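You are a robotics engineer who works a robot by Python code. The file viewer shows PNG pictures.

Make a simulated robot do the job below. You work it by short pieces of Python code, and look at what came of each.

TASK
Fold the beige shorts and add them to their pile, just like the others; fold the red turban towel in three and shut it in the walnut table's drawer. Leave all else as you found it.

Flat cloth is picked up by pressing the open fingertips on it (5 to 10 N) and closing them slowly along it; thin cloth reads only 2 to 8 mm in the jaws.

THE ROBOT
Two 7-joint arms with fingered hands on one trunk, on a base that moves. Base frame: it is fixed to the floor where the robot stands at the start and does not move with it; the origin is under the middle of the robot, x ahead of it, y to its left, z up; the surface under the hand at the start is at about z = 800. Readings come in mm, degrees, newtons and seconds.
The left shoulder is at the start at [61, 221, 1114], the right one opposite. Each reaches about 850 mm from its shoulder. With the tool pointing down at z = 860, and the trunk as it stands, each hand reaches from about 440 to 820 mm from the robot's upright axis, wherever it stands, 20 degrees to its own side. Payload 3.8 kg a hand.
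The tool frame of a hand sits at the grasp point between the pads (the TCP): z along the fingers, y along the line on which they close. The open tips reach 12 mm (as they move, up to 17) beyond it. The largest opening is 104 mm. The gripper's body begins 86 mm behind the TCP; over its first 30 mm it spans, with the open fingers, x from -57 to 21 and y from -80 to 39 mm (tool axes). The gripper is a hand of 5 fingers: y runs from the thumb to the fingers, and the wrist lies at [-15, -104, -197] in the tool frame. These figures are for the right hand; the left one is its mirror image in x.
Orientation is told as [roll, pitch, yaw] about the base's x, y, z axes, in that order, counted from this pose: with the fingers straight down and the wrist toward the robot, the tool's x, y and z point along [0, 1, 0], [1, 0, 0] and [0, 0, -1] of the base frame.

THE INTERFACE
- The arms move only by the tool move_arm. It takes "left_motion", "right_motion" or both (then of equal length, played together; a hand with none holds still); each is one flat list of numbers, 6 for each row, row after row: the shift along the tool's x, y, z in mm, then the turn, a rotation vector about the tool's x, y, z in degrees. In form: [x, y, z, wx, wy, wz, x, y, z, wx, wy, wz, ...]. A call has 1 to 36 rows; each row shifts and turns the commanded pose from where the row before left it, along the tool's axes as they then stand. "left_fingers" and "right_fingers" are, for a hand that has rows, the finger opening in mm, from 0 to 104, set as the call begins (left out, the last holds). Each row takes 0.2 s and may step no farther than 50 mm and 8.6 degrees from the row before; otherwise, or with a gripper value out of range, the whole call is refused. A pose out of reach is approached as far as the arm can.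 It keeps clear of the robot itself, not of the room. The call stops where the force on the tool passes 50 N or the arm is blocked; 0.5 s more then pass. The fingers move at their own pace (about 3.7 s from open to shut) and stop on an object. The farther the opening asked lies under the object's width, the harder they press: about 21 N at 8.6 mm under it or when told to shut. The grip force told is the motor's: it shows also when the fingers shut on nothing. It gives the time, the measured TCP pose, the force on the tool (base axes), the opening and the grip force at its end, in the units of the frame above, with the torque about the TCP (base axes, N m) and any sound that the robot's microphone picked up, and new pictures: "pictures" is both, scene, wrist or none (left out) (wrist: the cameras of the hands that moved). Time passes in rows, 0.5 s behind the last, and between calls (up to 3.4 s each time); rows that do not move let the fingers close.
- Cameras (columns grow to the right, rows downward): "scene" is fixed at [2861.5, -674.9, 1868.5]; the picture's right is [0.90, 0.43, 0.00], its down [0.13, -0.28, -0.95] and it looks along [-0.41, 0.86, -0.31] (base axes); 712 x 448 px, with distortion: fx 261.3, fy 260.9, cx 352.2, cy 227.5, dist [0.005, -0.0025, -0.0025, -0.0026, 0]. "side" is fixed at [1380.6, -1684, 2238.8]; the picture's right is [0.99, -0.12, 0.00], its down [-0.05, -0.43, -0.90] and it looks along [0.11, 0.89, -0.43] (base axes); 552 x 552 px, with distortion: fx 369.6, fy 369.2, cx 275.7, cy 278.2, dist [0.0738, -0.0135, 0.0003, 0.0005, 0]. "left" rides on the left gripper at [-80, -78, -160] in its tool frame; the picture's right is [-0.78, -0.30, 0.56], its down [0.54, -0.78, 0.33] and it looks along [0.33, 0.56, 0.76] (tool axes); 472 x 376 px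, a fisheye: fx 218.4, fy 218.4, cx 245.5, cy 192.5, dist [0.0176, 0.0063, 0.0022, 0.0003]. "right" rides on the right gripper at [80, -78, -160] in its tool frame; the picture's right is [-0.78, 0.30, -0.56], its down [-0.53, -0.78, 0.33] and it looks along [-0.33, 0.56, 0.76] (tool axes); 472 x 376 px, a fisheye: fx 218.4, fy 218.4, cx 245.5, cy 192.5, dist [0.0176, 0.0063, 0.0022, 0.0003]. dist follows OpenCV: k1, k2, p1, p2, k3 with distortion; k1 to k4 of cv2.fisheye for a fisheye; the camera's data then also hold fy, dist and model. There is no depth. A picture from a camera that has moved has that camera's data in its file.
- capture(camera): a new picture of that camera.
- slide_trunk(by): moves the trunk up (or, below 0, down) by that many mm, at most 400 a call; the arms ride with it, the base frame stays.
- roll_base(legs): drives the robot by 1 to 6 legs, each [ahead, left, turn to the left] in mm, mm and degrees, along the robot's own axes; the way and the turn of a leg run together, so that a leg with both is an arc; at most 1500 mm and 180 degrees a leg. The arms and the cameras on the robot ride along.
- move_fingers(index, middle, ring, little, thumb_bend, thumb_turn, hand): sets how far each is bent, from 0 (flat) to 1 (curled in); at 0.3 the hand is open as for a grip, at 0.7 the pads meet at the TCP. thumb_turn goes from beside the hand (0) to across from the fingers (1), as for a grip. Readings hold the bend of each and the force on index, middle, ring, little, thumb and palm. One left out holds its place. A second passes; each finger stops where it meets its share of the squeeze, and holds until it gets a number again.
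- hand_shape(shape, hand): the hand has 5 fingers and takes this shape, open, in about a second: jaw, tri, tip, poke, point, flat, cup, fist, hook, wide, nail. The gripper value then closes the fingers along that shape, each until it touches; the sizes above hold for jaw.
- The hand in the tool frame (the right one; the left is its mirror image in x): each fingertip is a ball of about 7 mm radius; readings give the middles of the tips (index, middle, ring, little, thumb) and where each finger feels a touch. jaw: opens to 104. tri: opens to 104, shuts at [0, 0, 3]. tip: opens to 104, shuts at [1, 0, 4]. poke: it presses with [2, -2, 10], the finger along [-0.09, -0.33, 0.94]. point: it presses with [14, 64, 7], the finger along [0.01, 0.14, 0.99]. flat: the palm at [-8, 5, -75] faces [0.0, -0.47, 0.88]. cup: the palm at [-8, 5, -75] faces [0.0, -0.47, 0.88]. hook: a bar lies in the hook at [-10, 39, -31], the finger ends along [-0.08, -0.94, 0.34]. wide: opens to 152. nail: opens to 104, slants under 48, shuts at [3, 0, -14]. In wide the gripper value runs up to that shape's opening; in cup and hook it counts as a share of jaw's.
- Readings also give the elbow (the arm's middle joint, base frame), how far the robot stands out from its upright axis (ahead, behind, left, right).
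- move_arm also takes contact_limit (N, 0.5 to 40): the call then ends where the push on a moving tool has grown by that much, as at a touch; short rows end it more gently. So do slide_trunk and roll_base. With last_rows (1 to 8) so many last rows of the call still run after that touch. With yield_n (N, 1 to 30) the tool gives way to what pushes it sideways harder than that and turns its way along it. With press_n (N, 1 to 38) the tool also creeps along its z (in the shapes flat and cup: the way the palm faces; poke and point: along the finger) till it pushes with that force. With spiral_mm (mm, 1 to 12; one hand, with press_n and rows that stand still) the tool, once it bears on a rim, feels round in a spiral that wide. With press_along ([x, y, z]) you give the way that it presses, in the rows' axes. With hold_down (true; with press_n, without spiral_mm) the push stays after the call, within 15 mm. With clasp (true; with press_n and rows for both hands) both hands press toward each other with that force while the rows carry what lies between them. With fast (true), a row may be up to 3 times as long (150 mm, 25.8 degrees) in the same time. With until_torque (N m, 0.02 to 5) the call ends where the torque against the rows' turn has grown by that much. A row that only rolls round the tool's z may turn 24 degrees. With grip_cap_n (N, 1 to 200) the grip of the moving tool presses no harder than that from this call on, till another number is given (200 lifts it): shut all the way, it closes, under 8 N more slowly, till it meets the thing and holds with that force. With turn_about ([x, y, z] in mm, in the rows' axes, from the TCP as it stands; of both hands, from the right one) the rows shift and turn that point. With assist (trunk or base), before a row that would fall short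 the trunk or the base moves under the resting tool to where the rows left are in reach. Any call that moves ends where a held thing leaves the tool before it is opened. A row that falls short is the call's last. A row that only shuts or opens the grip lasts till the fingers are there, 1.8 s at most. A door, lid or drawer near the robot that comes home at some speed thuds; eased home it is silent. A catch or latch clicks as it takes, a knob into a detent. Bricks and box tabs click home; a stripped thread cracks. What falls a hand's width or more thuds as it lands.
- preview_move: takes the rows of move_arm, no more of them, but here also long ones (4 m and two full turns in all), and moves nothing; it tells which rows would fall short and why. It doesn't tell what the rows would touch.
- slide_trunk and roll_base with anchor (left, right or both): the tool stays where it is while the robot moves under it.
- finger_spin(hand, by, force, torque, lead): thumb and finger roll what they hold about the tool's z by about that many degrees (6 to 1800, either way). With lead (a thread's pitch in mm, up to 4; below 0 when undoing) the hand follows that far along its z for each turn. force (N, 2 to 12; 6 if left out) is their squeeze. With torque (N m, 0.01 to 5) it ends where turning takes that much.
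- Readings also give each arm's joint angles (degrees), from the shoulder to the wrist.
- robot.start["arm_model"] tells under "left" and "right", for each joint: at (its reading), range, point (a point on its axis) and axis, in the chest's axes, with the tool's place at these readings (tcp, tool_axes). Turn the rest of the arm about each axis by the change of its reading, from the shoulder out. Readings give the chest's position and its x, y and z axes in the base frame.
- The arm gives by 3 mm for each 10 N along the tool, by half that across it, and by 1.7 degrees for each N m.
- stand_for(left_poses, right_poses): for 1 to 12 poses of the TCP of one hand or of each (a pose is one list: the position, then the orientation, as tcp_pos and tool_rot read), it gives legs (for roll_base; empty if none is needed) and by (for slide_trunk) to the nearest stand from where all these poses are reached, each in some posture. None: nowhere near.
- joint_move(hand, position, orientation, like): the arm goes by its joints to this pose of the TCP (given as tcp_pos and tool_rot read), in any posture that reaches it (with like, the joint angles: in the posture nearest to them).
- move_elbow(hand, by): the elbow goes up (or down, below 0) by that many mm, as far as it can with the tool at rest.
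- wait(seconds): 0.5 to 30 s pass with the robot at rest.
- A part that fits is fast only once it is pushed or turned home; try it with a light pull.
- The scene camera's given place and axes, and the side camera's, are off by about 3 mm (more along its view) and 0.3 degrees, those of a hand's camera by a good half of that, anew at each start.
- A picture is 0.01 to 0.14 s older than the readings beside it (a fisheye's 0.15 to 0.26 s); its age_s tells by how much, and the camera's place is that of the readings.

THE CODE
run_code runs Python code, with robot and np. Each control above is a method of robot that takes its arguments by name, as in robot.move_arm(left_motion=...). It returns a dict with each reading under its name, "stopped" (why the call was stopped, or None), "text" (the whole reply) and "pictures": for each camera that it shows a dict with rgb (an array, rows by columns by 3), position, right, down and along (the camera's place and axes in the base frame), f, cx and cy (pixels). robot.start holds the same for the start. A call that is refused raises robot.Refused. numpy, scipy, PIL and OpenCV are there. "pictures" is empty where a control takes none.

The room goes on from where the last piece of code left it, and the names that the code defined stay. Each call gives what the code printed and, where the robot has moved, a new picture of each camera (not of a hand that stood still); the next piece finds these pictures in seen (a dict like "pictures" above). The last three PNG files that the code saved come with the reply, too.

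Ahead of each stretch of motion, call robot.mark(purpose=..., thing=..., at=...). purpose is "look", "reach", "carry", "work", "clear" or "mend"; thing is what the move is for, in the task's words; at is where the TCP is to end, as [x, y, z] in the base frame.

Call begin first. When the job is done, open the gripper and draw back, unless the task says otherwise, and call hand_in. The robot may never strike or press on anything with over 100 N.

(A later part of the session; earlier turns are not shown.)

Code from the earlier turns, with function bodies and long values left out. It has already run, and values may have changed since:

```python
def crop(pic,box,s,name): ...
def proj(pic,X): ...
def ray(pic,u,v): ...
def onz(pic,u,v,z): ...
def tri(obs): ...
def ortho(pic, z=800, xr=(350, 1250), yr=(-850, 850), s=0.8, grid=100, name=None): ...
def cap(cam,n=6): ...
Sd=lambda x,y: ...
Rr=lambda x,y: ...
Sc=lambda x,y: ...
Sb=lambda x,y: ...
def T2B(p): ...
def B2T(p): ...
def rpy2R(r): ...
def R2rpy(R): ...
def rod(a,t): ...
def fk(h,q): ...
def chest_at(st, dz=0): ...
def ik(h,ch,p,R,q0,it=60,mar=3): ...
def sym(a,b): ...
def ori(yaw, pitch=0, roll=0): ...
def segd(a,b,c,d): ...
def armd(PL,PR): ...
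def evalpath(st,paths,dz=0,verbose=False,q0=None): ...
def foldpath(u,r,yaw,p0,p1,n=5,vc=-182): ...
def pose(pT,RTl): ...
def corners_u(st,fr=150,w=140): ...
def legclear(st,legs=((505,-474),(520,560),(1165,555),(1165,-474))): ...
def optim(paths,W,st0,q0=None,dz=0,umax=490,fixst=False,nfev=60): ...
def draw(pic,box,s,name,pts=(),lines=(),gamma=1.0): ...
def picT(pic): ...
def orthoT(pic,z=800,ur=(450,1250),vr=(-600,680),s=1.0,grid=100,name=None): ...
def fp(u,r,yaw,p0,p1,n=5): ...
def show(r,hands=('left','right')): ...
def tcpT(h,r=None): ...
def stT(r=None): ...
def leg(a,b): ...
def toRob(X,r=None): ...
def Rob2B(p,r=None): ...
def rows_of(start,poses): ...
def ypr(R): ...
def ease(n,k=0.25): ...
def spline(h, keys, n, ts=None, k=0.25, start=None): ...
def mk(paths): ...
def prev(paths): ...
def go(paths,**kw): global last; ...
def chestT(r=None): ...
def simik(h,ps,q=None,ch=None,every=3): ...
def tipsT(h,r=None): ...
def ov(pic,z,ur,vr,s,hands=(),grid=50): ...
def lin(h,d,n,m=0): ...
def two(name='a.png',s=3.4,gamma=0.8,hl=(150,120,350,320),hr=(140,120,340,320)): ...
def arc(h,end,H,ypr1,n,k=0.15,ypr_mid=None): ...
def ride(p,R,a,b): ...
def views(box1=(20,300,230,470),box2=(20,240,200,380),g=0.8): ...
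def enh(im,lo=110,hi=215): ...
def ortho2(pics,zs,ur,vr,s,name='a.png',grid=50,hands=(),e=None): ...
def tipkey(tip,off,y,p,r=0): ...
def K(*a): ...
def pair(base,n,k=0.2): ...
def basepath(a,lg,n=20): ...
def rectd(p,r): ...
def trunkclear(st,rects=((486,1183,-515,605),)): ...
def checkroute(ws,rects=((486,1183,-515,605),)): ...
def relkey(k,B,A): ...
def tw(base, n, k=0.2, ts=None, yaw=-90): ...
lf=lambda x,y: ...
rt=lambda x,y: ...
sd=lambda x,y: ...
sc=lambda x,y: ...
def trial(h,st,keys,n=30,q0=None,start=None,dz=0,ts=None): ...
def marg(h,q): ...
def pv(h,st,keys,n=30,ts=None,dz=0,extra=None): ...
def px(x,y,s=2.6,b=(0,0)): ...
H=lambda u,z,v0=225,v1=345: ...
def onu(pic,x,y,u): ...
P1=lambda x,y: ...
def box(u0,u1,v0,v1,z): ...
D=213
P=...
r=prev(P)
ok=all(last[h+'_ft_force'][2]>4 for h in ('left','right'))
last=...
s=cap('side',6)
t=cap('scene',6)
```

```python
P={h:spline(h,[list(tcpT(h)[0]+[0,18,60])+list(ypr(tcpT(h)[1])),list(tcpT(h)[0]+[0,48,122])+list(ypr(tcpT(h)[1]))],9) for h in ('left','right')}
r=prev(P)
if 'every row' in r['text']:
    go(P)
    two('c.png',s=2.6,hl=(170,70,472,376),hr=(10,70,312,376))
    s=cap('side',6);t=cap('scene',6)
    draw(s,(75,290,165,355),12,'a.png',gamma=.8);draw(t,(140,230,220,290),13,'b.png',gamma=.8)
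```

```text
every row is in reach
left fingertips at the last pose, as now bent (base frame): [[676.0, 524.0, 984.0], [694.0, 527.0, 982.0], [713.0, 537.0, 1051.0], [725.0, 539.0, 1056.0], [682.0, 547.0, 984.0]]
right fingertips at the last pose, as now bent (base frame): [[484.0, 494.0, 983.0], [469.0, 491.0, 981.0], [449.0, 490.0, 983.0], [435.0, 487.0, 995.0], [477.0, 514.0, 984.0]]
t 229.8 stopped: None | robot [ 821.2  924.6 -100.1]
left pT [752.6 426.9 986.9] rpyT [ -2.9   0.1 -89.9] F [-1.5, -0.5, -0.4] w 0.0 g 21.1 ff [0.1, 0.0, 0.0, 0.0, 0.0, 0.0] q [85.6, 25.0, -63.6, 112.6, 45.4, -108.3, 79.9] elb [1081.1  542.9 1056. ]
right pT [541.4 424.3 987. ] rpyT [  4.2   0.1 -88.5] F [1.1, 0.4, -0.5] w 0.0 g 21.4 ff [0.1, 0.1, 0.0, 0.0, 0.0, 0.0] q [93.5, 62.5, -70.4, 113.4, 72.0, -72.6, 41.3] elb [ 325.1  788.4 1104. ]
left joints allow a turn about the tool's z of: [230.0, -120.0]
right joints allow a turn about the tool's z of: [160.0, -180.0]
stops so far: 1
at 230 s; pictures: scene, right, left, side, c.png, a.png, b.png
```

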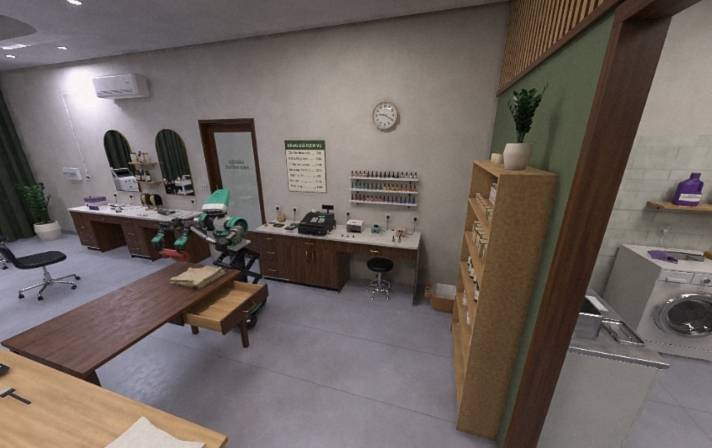

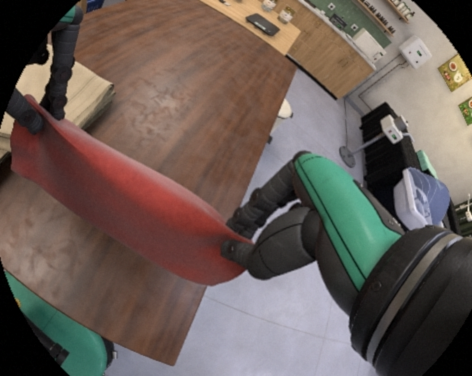

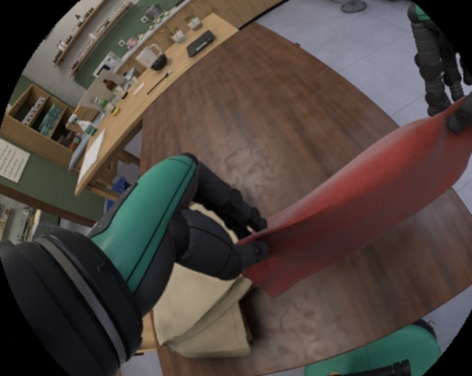

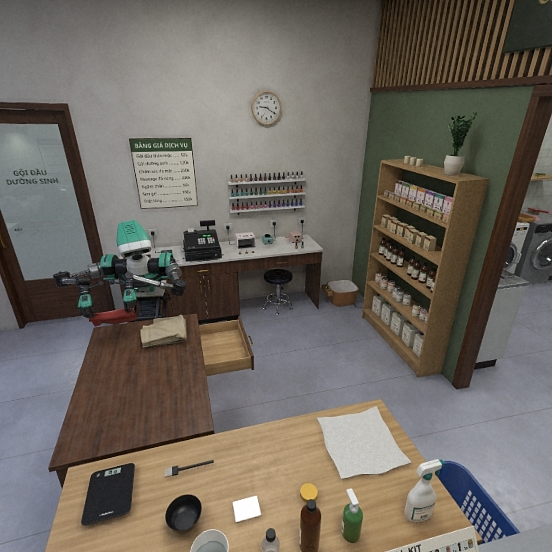

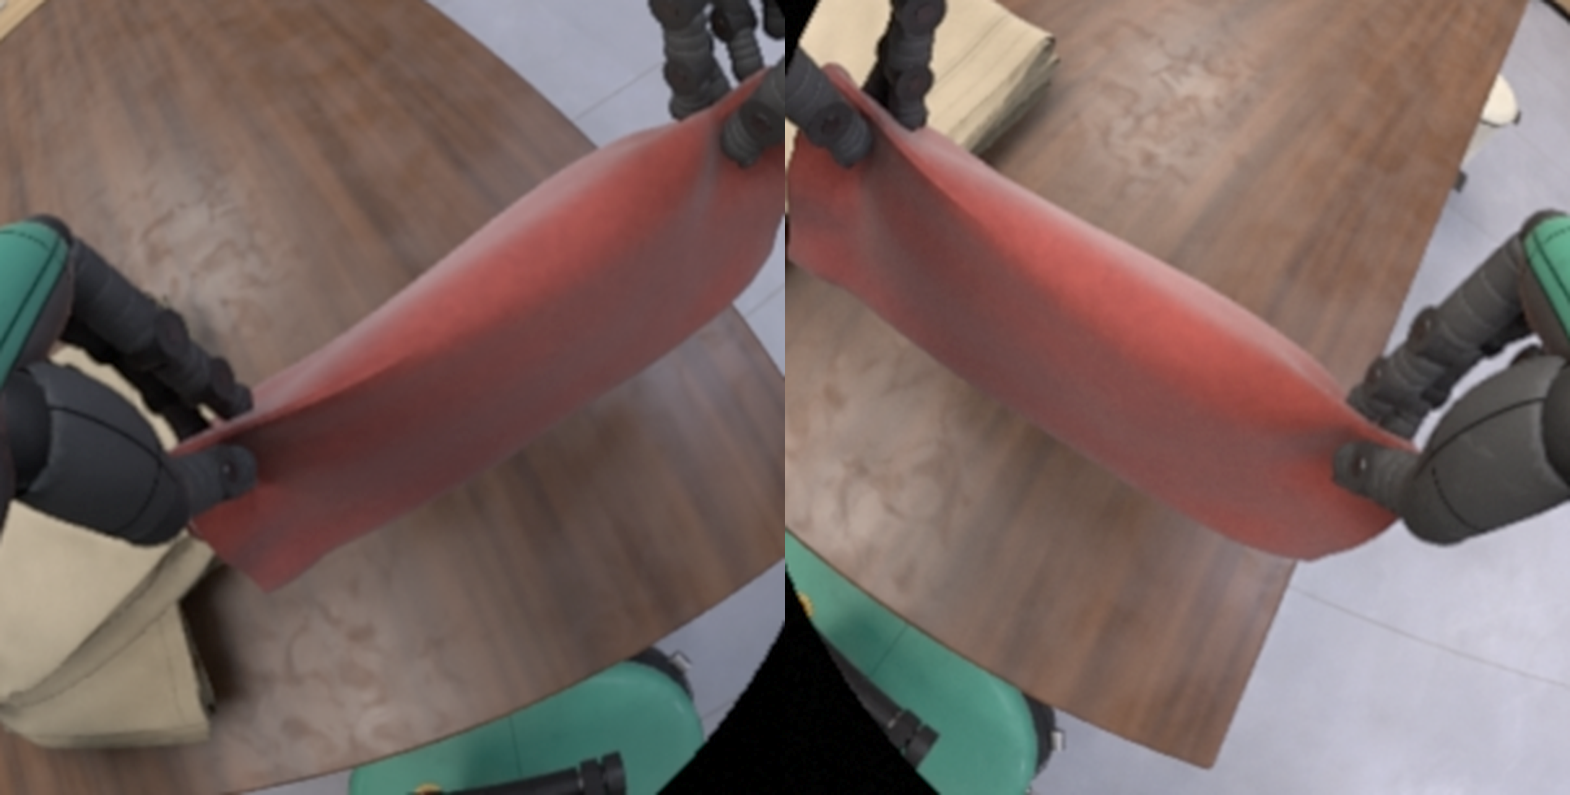

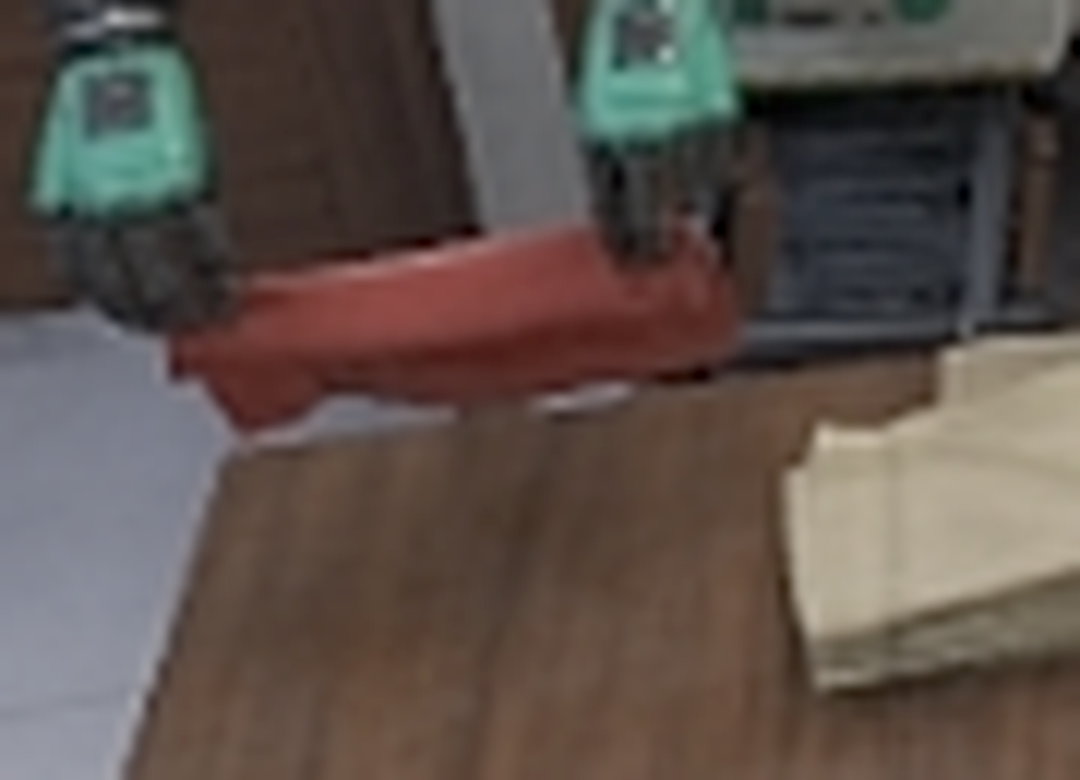

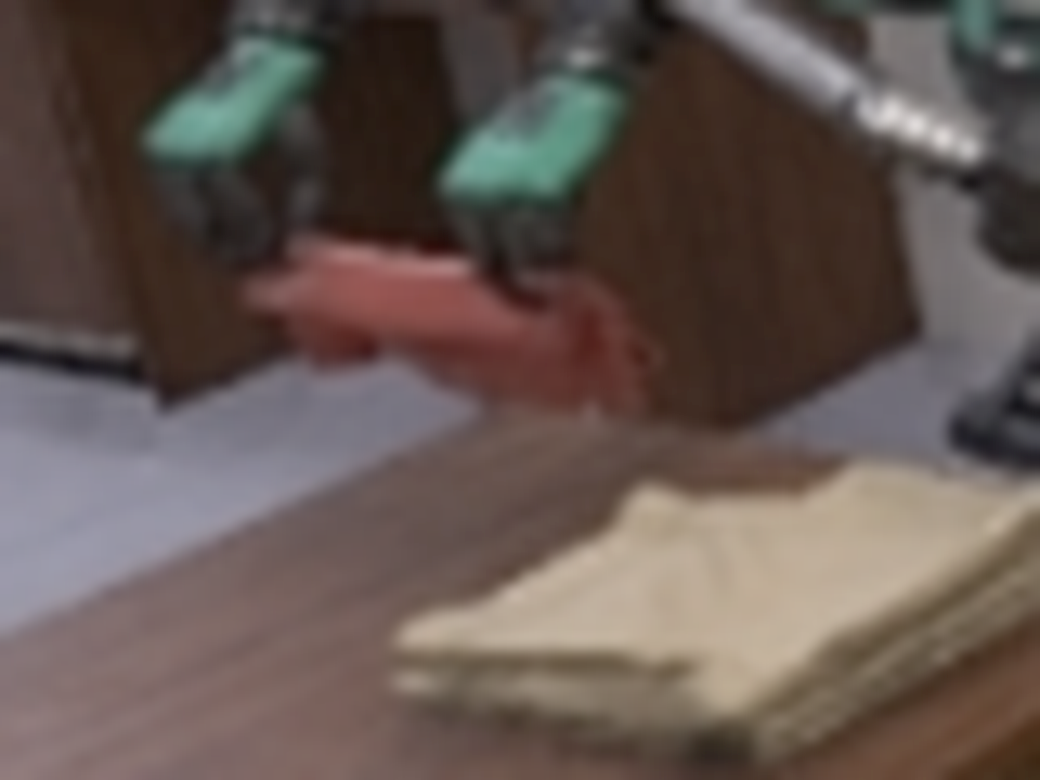

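```python
def onv(pic,x,y,v):
    r=B2T(ray(pic,x,y));p=B2T(pic['position']);return p+r*(v-p[1])/r[1]
S=lambda x,y:px(x,y,12,(75,290));Tt=lambda x,y:px(x,y,13,(140,230))
for a,b in [((245,437),(335,370)),((700,372),(610,412)),((172,375),(245,295)),((615,255),(505,290))]:
    X,e=tri([(s,*S(*a)),(t,*Tt(*b))]);print(np.round(B2T(X)),e)
print([np.round(onv(s,*S(*q),435)) for q in [(245,437),(340,398),(450,408),(650,382),(735,345)]])
print('flap',[np.round(onv(s,*S(*q),400)) for q in [(300,362),(450,355),(600,330),(690,320)]])
print('pile',np.round(onv(s,*S(822,428),420)),np.round(onv(s,*S(950,345),520)))
RC=((486,1187,-515,605),(1187,1500,39,528),(1497,1540,222,342))
for route in ([(1400,915,-118),(1815,330,-180)],[(1330,930,-113),(1830,380,-174)],[(1380,925,-115),(1800,480,-165)]):
    print(route);lgs=checkroute([stT()]+route,rects=RC)
    x=stT();o=[]
    mid=(tcpT('left')[0]+tcpT('right')[0])/2
    for lg in lgs:
        pp=basepath(x,lg);x=pp[-1];o+=[np.round(ride(mid,np.eye(3),stT(),y)[0][:2]).tolist() for y in pp[4::5]]
    print(o)
```

```text
[533. 455. 892.] [array([0.1, 0.5]), array([ 0. , -0.4])]
[761. 464. 889.] [array([0.1, 0.4]), array([ 0. , -0.3])]
[515. 422. 957.] [array([0.1, 0.2]), array([ 0. , -0.2])]
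[736. 432. 988.] [array([0.1, 0.5]), array([ 0. , -0.4])]
[array([538., 435., 907.]), array([587., 435., 924.]), array([639., 435., 908.]), array([740., 435., 907.]), array([786., 435., 924.])]
flap [array([581., 400., 969.]), array([652., 400., 961.]), array([726., 400., 964.]), array([771., 400., 963.])]
pile [824. 420. 872.] [887. 520. 856.]
[(1400, 915, -118), (1815, 330, -180)]
[-181.  553.  -18.] leg clear [117, 89, 84, 100, 121, 146, 173] trunk [161, 163, 162, 162, 182, 206, 198] max v 943
[-57. 751. -62.] leg clear [185, 207, 236, 270, 309, 351, 396] trunk [159, 112, 102, 102, 115, 130, 135] max v 899
[[753.0, 455.0], [861.0, 477.0], [971.0, 489.0], [1081.0, 494.0], [1140.0, 496.0], [1198.0, 483.0], [1250.0, 455.0], [1293.0, 414.0]]
[(1330, 930, -113), (1830, 380, -174)]
[-150.  487.  -13.] leg clear [120, 93, 84, 96, 113, 133, 155] trunk [160, 163, 164, 162, 175, 193, 216] max v 942
[-78. 776. -61.] leg clear [165, 187, 216, 251, 293, 340, 390] trunk [185, 127, 104, 104, 115, 138, 153] max v 917
[[746.0, 448.0], [846.0, 465.0], [947.0, 477.0], [1049.0, 482.0], [1117.0, 490.0], [1186.0, 480.0], [1249.0, 452.0], [1302.0, 409.0]]
[(1380, 925, -115), (1800, 480, -165)]
[-169.  534.  -15.] leg clear [118, 91, 86, 102, 122, 146, 171] trunk [161, 164, 164, 164, 183, 206, 211] max v 943
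[-37. 631. -50.] leg clear [179, 196, 217, 242, 271, 304, 341] trunk [180, 135, 115, 108, 111, 120, 138] max v 913
[[754.0, 452.0], [863.0, 471.0], [973.0, 483.0], [1083.0, 488.0], [1135.0, 488.0], [1186.0, 478.0], [1233.0, 457.0], [1274.0, 426.0]]
at 230 s; pictures: none, as the robot has not moved
```

```python
for route in ([(1370,1000,-113),(1825,380,-174)],[(1300,1010,-110),(1825,380,-174)],[(1420,990,-116),(1825,380,-174)]):
    print(route);lgs=checkroute([stT()]+route,rects=RC)
    x=stT();o=[]
    for lg in lgs:
        pp=basepath(x,lg);x=pp[-1];o+=[np.round(ride(mid,np.eye(3),stT(),y)[0][:2]).tolist() for y in pp[4::5]]
    print(o)
S3=np.array([1825,380,-174.])
# preview the lay from S3
def twk(base,yaw=180):
    out={'left':[],'right':[]}
    for u,v,z,pit,yw in base:
        e=np.array([-np.sin(np.radians(yw)),np.cos(np.radians(yw))])
        out['left'].append([u+e[0]*D/2,v+e[1]*D/2,z,yw,pit,-3]);out['right'].append([u-e[0]*D/2,v-e[1]*D/2,z,yw+1.5,pit,4.2])
    return out
D=211.5
ks=twk([(1370,310,900,0,-176),(1395,280,790,0,-180),(1370,280,735,0,-180),(1310,280,688,0,-180)])
P={}
for h in ks:
    st_=ride(*tcpT(h),stT(),S3);P[h]=[ride(p,R,S3,stT()) for p,R in spline(h,ks[h],20,[.35,.65,.8,1],start=st_)]
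r=prev(P)
```

```text
[(1370, 1000, -113), (1825, 380, -174)]
[-229.  506.  -13.] leg clear [125, 109, 114, 139, 169, 201, 235] trunk [168, 182, 193, 203, 230, 262, 288] max v 1000
[  3. 807. -61.] leg clear [237, 247, 264, 286, 314, 347, 385] trunk [246, 184, 151, 137, 135, 145, 148] max v 983
[[755.0, 467.0], [864.0, 501.0], [976.0, 530.0], [1089.0, 552.0], [1154.0, 539.0], [1213.0, 509.0], [1262.0, 465.0], [1297.0, 409.0]]
[(1300, 1010, -110), (1825, 380, -174)]
[-207.  441.  -10.] leg clear [128, 113, 115, 134, 161, 189, 219] trunk [168, 182, 194, 204, 222, 250, 279] max v 1010
[-27. 864. -64.] leg clear [220, 229, 246, 271, 303, 341, 385] trunk [263, 193, 141, 127, 126, 140, 148] max v 995
[[744.0, 463.0], [842.0, 496.0], [942.0, 524.0], [1043.0, 548.0], [1119.0, 542.0], [1190.0, 515.0], [1251.0, 470.0], [1297.0, 409.0]]
[(1420, 990, -116), (1825, 380, -174)]
[-249.  551.  -16.] leg clear [123, 106, 115, 143, 175, 210, 248] trunk [168, 182, 192, 204, 236, 271, 275] max v 991
[ 19. 764. -58.] leg clear [251, 261, 276, 296, 321, 351, 385] trunk [233, 181, 155, 142, 141, 149, 148] max v 972
[[760.0, 471.0], [877.0, 508.0], [995.0, 537.0], [1116.0, 558.0], [1174.0, 539.0], [1226.0, 507.0], [1268.0, 462.0], [1297.0, 409.0]]
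every row is in reach
left fingertips at the last pose, as now bent (base frame): [[805.0, 490.0, 685.0], [824.0, 487.0, 683.0], [844.0, 492.0, 752.0], [856.0, 491.0, 757.0], [817.0, 510.0, 685.0]]
right fingertips at the last pose, as now bent (base frame): [[612.0, 517.0, 683.0], [596.0, 518.0, 681.0], [577.0, 522.0, 684.0], [563.0, 524.0, 696.0], [611.0, 538.0, 684.0]]
at 230 s; pictures: scene, side
```

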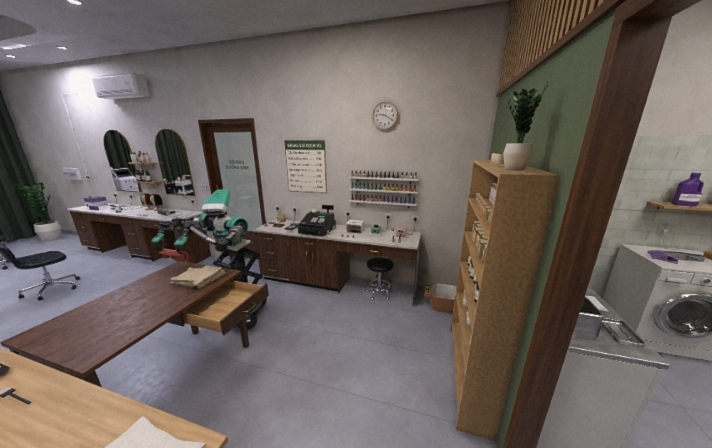

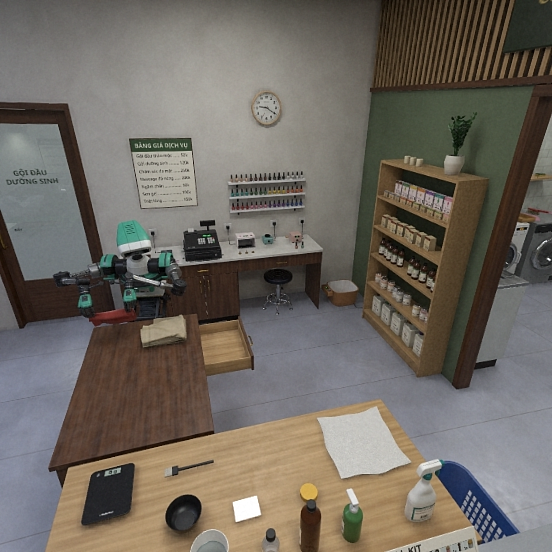

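```python
lgs=checkroute([stT(),(1420,990,-116),(1825,380,-174)],rects=RC)
last=robot.roll_base(legs=lgs);show(last)
pl=cap('left',6);pr=cap('right',6)
two('c.png',s=1.7,hl=(0,0,472,376),hr=(0,0,472,376))
s,t=views((130,270,290,400),(150,230,310,360))
```

```text
[-249.  551.  -16.] leg clear [123, 106, 115, 143, 175, 210, 248] trunk [168, 182, 192, 204, 236, 271, 275] max v 991
[ 19. 764. -58.] leg clear [251, 261, 276, 296, 321, 351, 385] trunk [233, 181, 155, 142, 141, 149, 148] max v 972
t 238.0 stopped: None | robot [1833.8  396.3 -172.9]
left pT [1335.4  318.5  987.3] rpyT [  -2.9    0.1 -162.9] F [-0.8, 1.6, -0.4] w 0.0 g 21.2 ff [0.1, 0.0, 0.0, 0.1, 0.0, 0.0] q [85.6, 24.9, -63.5, 112.6, 45.4, -108.4, 80.0] elb [1542.3   37.6 1055.9]
right pT [1270.5  519.3  986.3] rpyT [   4.3    0.1 -161.4] F [0.9, -1.1, -0.9] w 0.0 g 20.9 ff [0.0, 0.1, 0.0, 0.0, 0.0, 0.0] q [93.5, 62.4, -70.4, 113.3, 72.1, -72.5, 41.1] elb [1555.9  832.6 1104.1]
stops so far: 1
cut short: leg 2
at 239 s; pictures: scene, right, left, side, c.png, a.png, b.png
```

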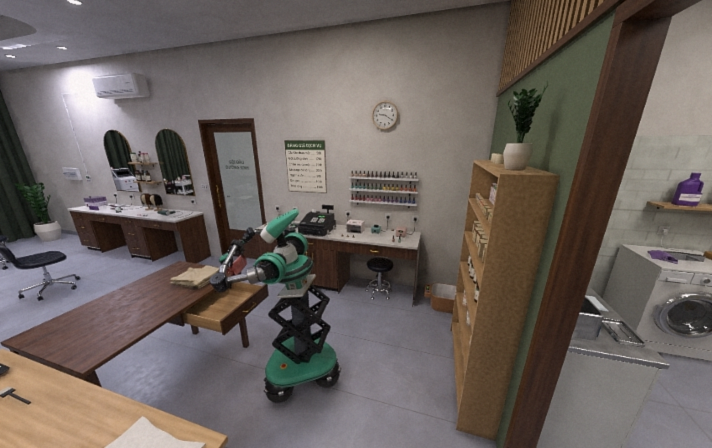

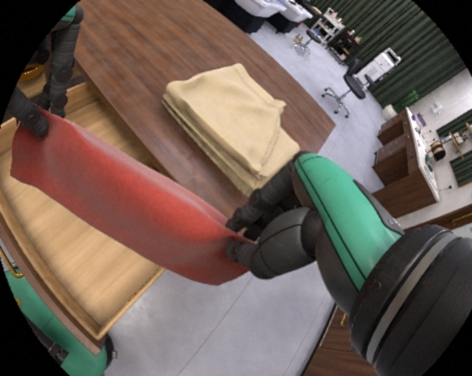

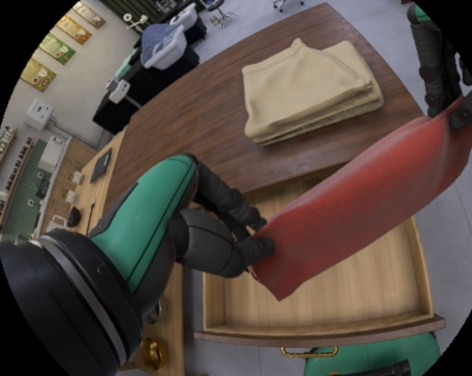

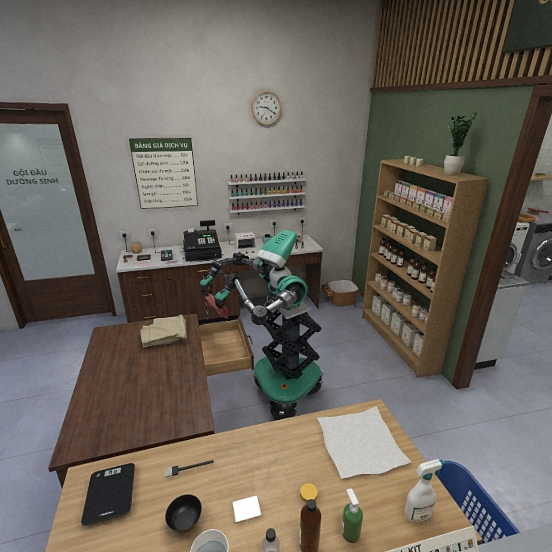

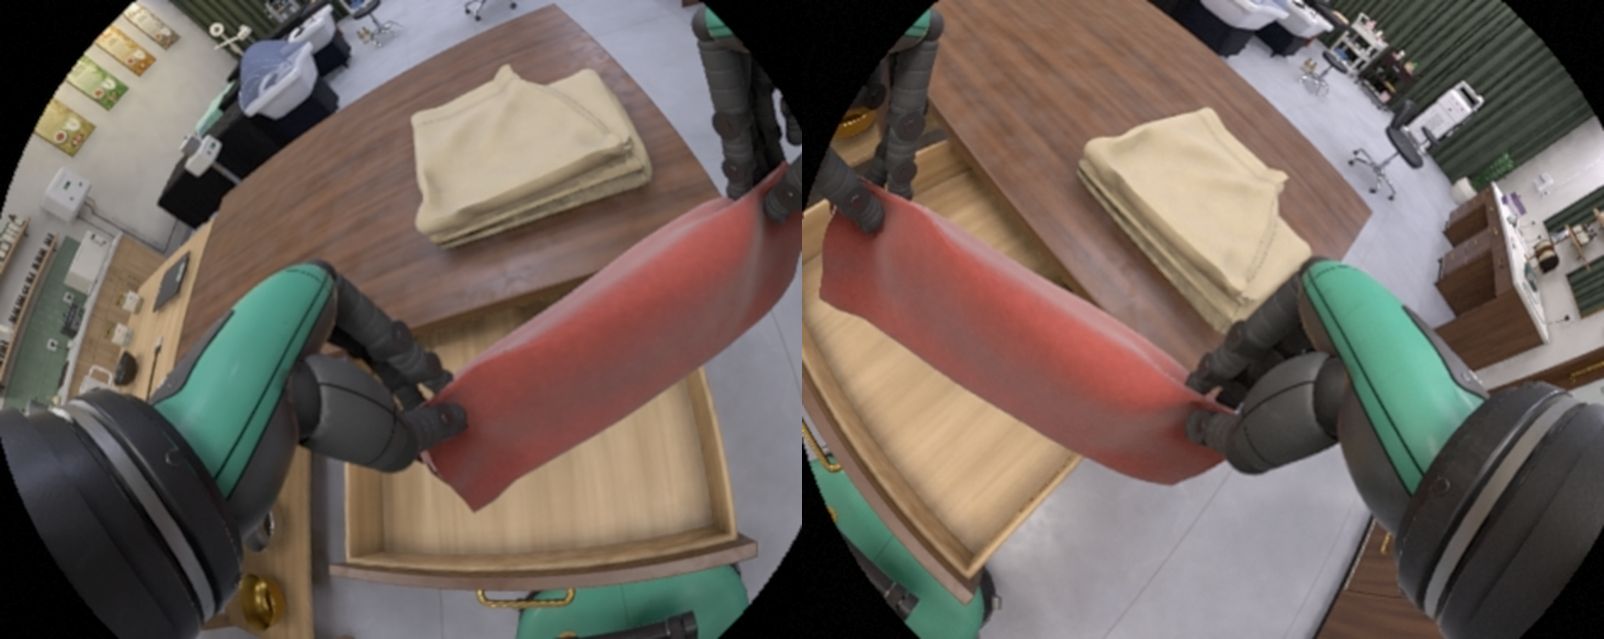

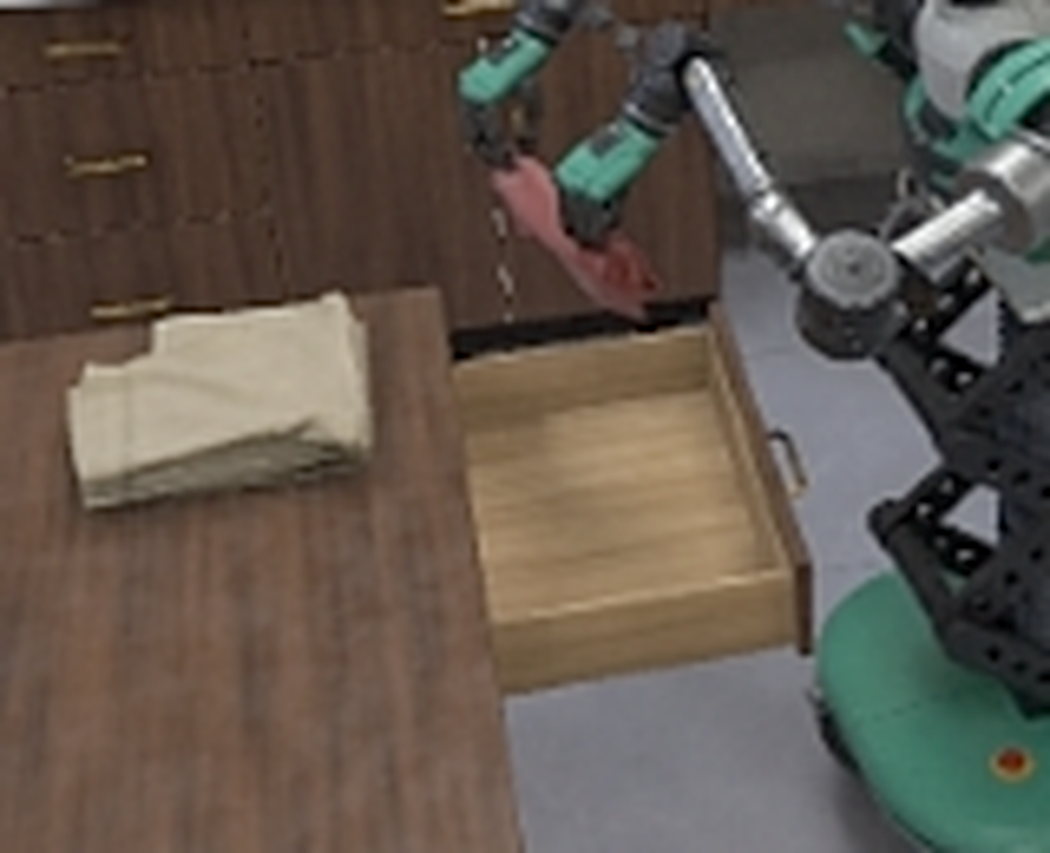

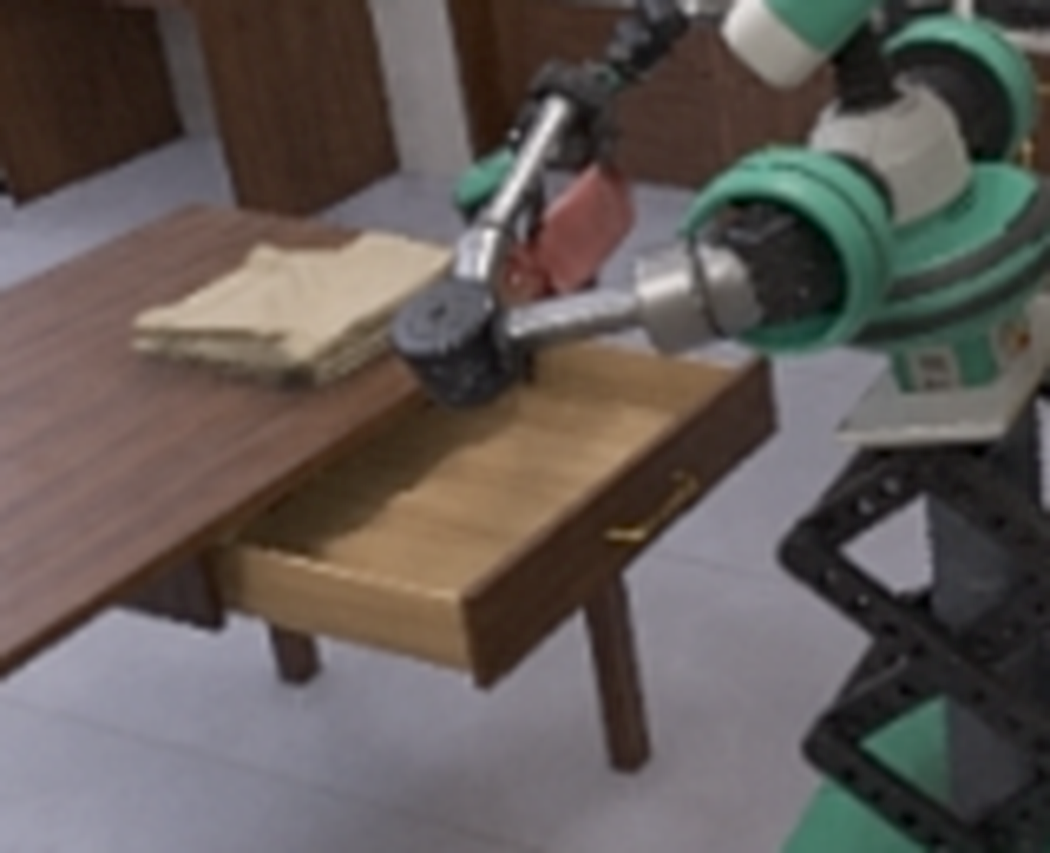

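```python
two('c.png',s=2.6,hl=(170,70,472,376),hr=(10,70,312,376))
L=[box(1187,1468,55,505,667),box(1187,1468,55,505,748),[T2B([1497,39,763]),T2B([1497,525,763])],[T2B([1187,0,795]),T2B([1187,600,795])]]
draw(pl,(160,120,472,376),3.6,'a.png',lines=L)
s=cap('side',10);draw(s,(185,275,240,330),18,'b.png',gamma=.8)
print(last['text'])
```

```text
time: 238.0
left_tcp_pos: [1278.1, 501.3, 987.3]
left_tool_rot: [-2.9, 0.1, -154.9]
left_ft_force: [-0.8, 1.6, -0.4]
left_ft_torque: [-0.01, 0.0, 0.05]
left_grip_width: 0.0
left_grasp_force: 21.2
left_shape: tri
left_bend: [0.7, 0.72, 1.0, 1.0, 0.64, 0.97]
left_finger forces: [0.1, 0.0, 0.0, 0.1, 0.0, 0.0]
left_fingertips: [[-10.7, 1.5, 3.9], [8.4, -1.8, 2.3], [25.5, -5.3, -65.7], [37.1, -6.8, -69.8], [-8.5, -17.5, 3.8]]
left_joint angles: [85.6, 24.9, -63.5, 112.6, 45.4, -108.4, 80.0]
left_elbow: [1522.1, 251.9, 1055.9]
right_tcp_pos: [1185.9, 691.1, 986.3]
right_tool_rot: [4.3, 0.1, -153.4]
right_ft_force: [0.9, -1.1, -0.9]
right_ft_torque: [-0.07, 0.09, 0.05]
right_grip_width: 0.0
right_grasp_force: 20.9
right_shape: jaw
right_bend: [0.7, 0.7, 0.71, 0.72, 0.63, 1.0]
right_finger forces: [0.0, 0.1, 0.0, 0.0, 0.0, 0.0]
right_fingertips: [[7.2, 0.5, 3.8], [-14.1, 2.5, 4.5], [-28.5, 2.0, 1.5], [-42.2, 2.1, -11.4], [-1.6, -18.0, 3.4]]
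right_joint angles: [93.5, 62.4, -70.4, 113.3, 72.1, -72.5, 41.1]
right_elbow: [1424.9, 1041.0, 1104.1]
trunk travel left (down, up): [-194.0, 262.0]
robot x, y, heading: [1760.8, 647.7, -164.9]
stands out: [590.0, 360.0, 380.0, 540.0]
chest position: [1737.5, 642.1, 1119.9]
chest axes: [[-0.9503, -0.2545, -0.1796], [0.2585, -0.966, 0.0009], [-0.1737, -0.0456, 0.9837]]
stops so far: 1
cut short: leg 2
at 239 s; pictures: c.png, a.png, b.png
```

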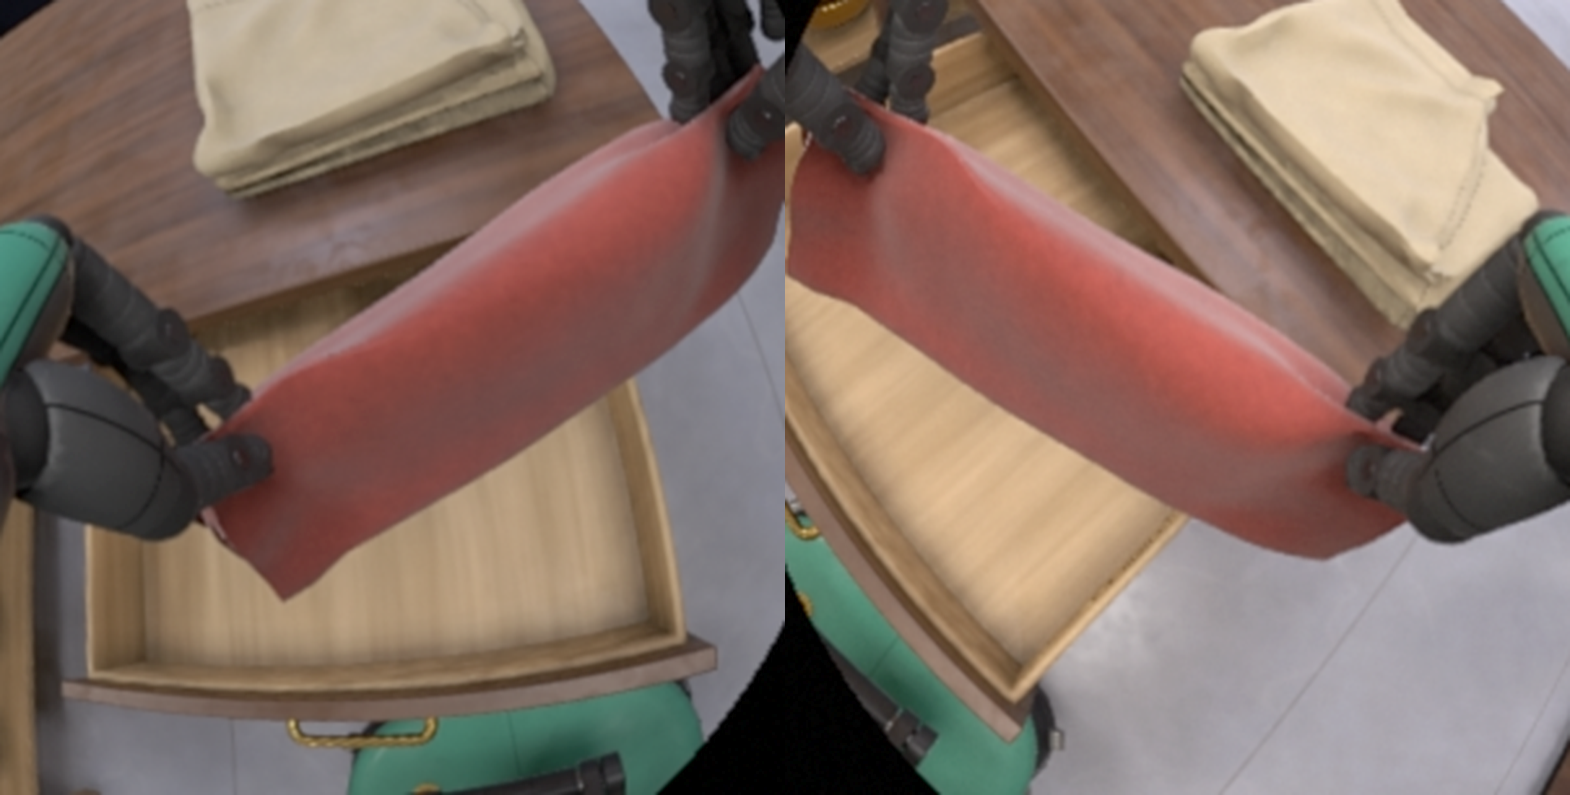

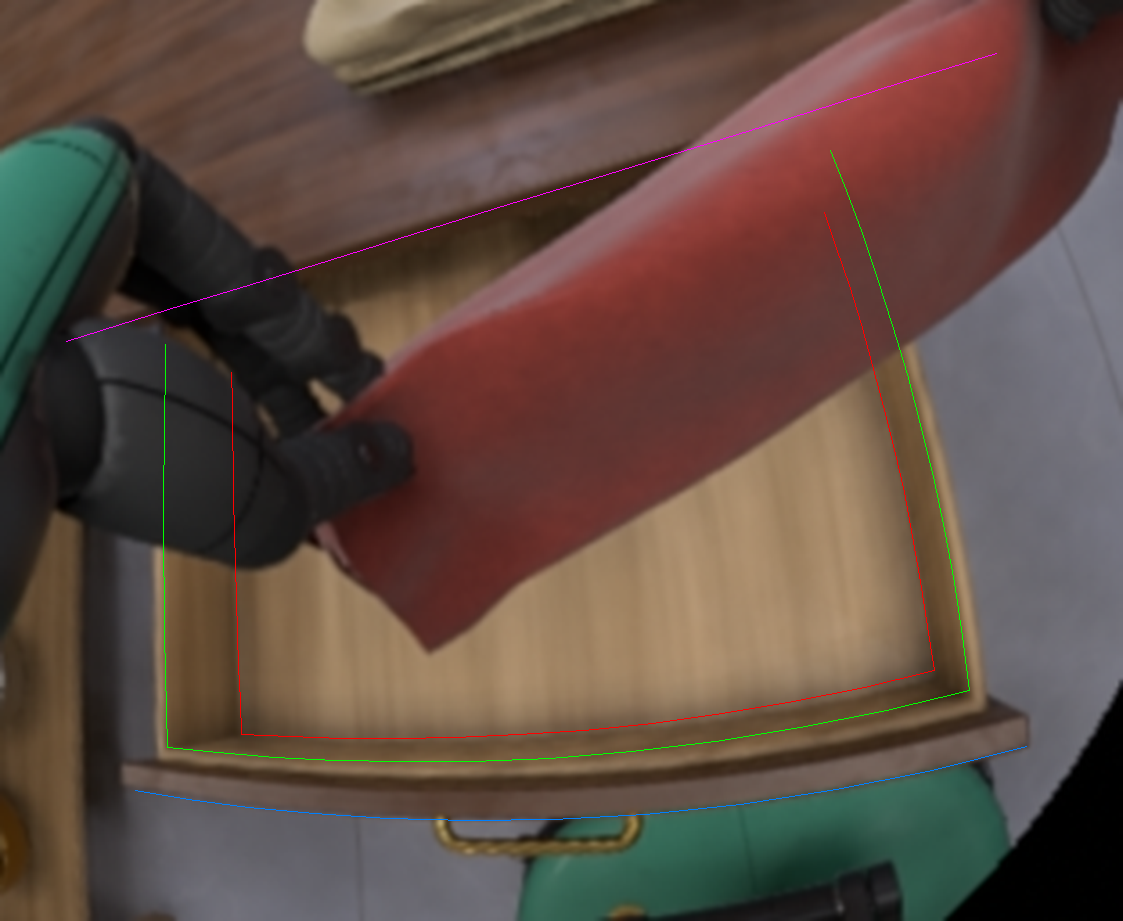

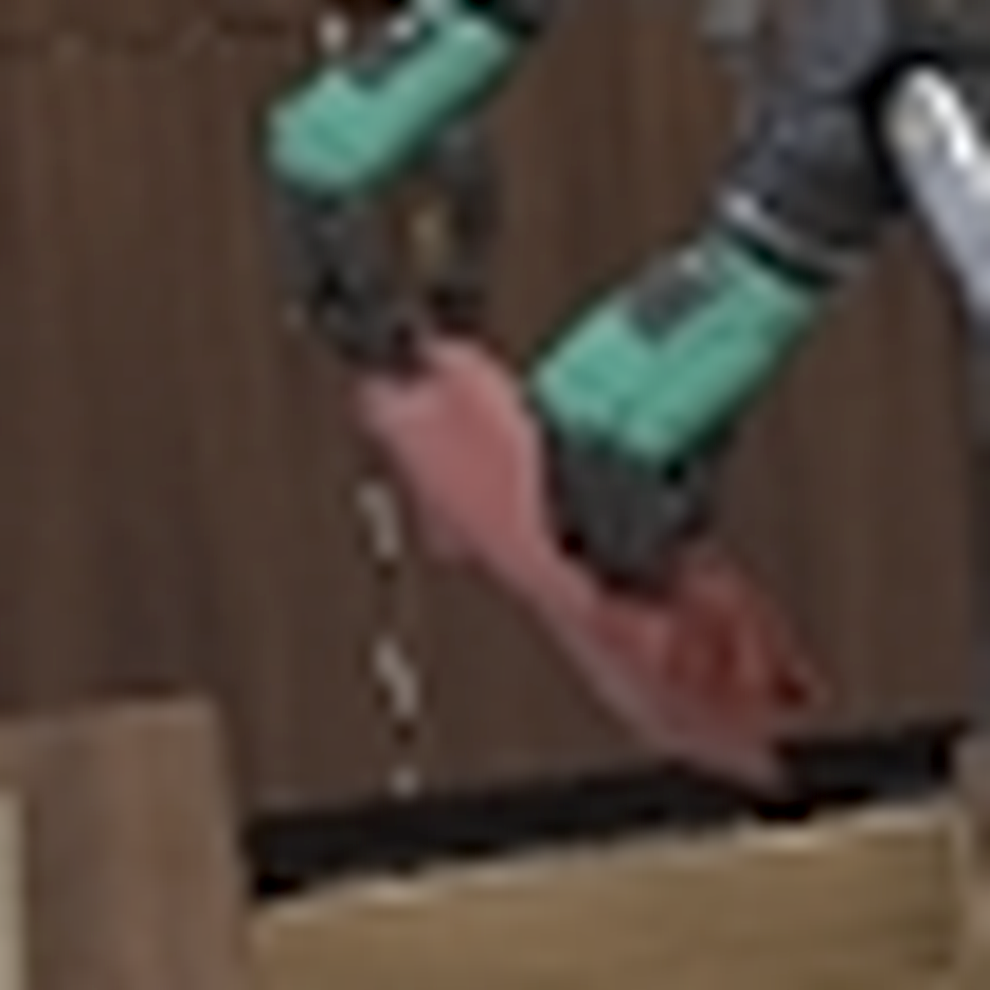

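```python
D=209
ks=twk([(1350,335,900,0,-173),(1390,283,792,0,-180),(1378,280,752,0,-180),(1343,280,724,0,-180),(1312,280,710,0,-180)])
P={h:spline(h,ks[h],18,[.28,.54,.68,.85,1],k=.2) for h in ks}
r=prev(P)
if 'every row' in r['text']:
    robot.mark(purpose='carry',thing="red turban towel",at=[float(a) for a in T2B([1312,176,690])])
    go(P)
    two('c.png',s=2.6,hl=(170,70,472,376),hr=(10,70,312,376))
    s=cap('side',8);t=cap('scene',8)
    draw(s,(195,310,260,375),15,'a.png',gamma=.8);draw(t,(185,265,275,335),12,'b.png',gamma=.8)
```

```text
every row is in reach
left fingertips at the last pose, as now bent (base frame): [[1271.0, 366.0, 707.0], [1278.0, 348.0, 707.0], [1284.0, 329.0, 774.0], [1286.0, 317.0, 778.0], [1292.0, 367.0, 707.0]]
right fingertips at the last pose, as now bent (base frame): [[1246.0, 556.0, 706.0], [1241.0, 576.0, 704.0], [1239.0, 590.0, 707.0], [1238.0, 605.0, 719.0], [1263.0, 568.0, 707.0]]
t 242.9 stopped: None | robot [1833.7  396.5 -172.9]
left pT [1311.8  174.7  710.6] rpyT [  -3.1    0.1 -179.9] F [-0.3, 1.1, -0.4] w 0.0 g 21.3 ff [0.0, 0.1, 0.0, 0.0, 0.0, 0.1] q [59.3, 50.4, -74.6, 102.7, 32.1, -53.1, 58.0] elb [1662.3  -56.   983. ]
right pT [1311.6  384.1  709.7] rpyT [   4.1    0.1 -178.3] F [0.1, -1.1, -0.4] w 0.0 g 20.8 ff [0.0, 0.0, 0.0, 0.0, 0.0, 0.1] q [72.5, 34.8, -93.1, 102.8, 25.1, -68.8, 89.9] elb [1502.   721.9  992. ]
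left joints allow a turn about the tool's z of: [150.0, -150.0]
right joints allow a turn about the tool's z of: [120.0, -50.0]
stops so far: 1
at 243 s; pictures: scene, right, left, side, c.png, a.png, b.png
```

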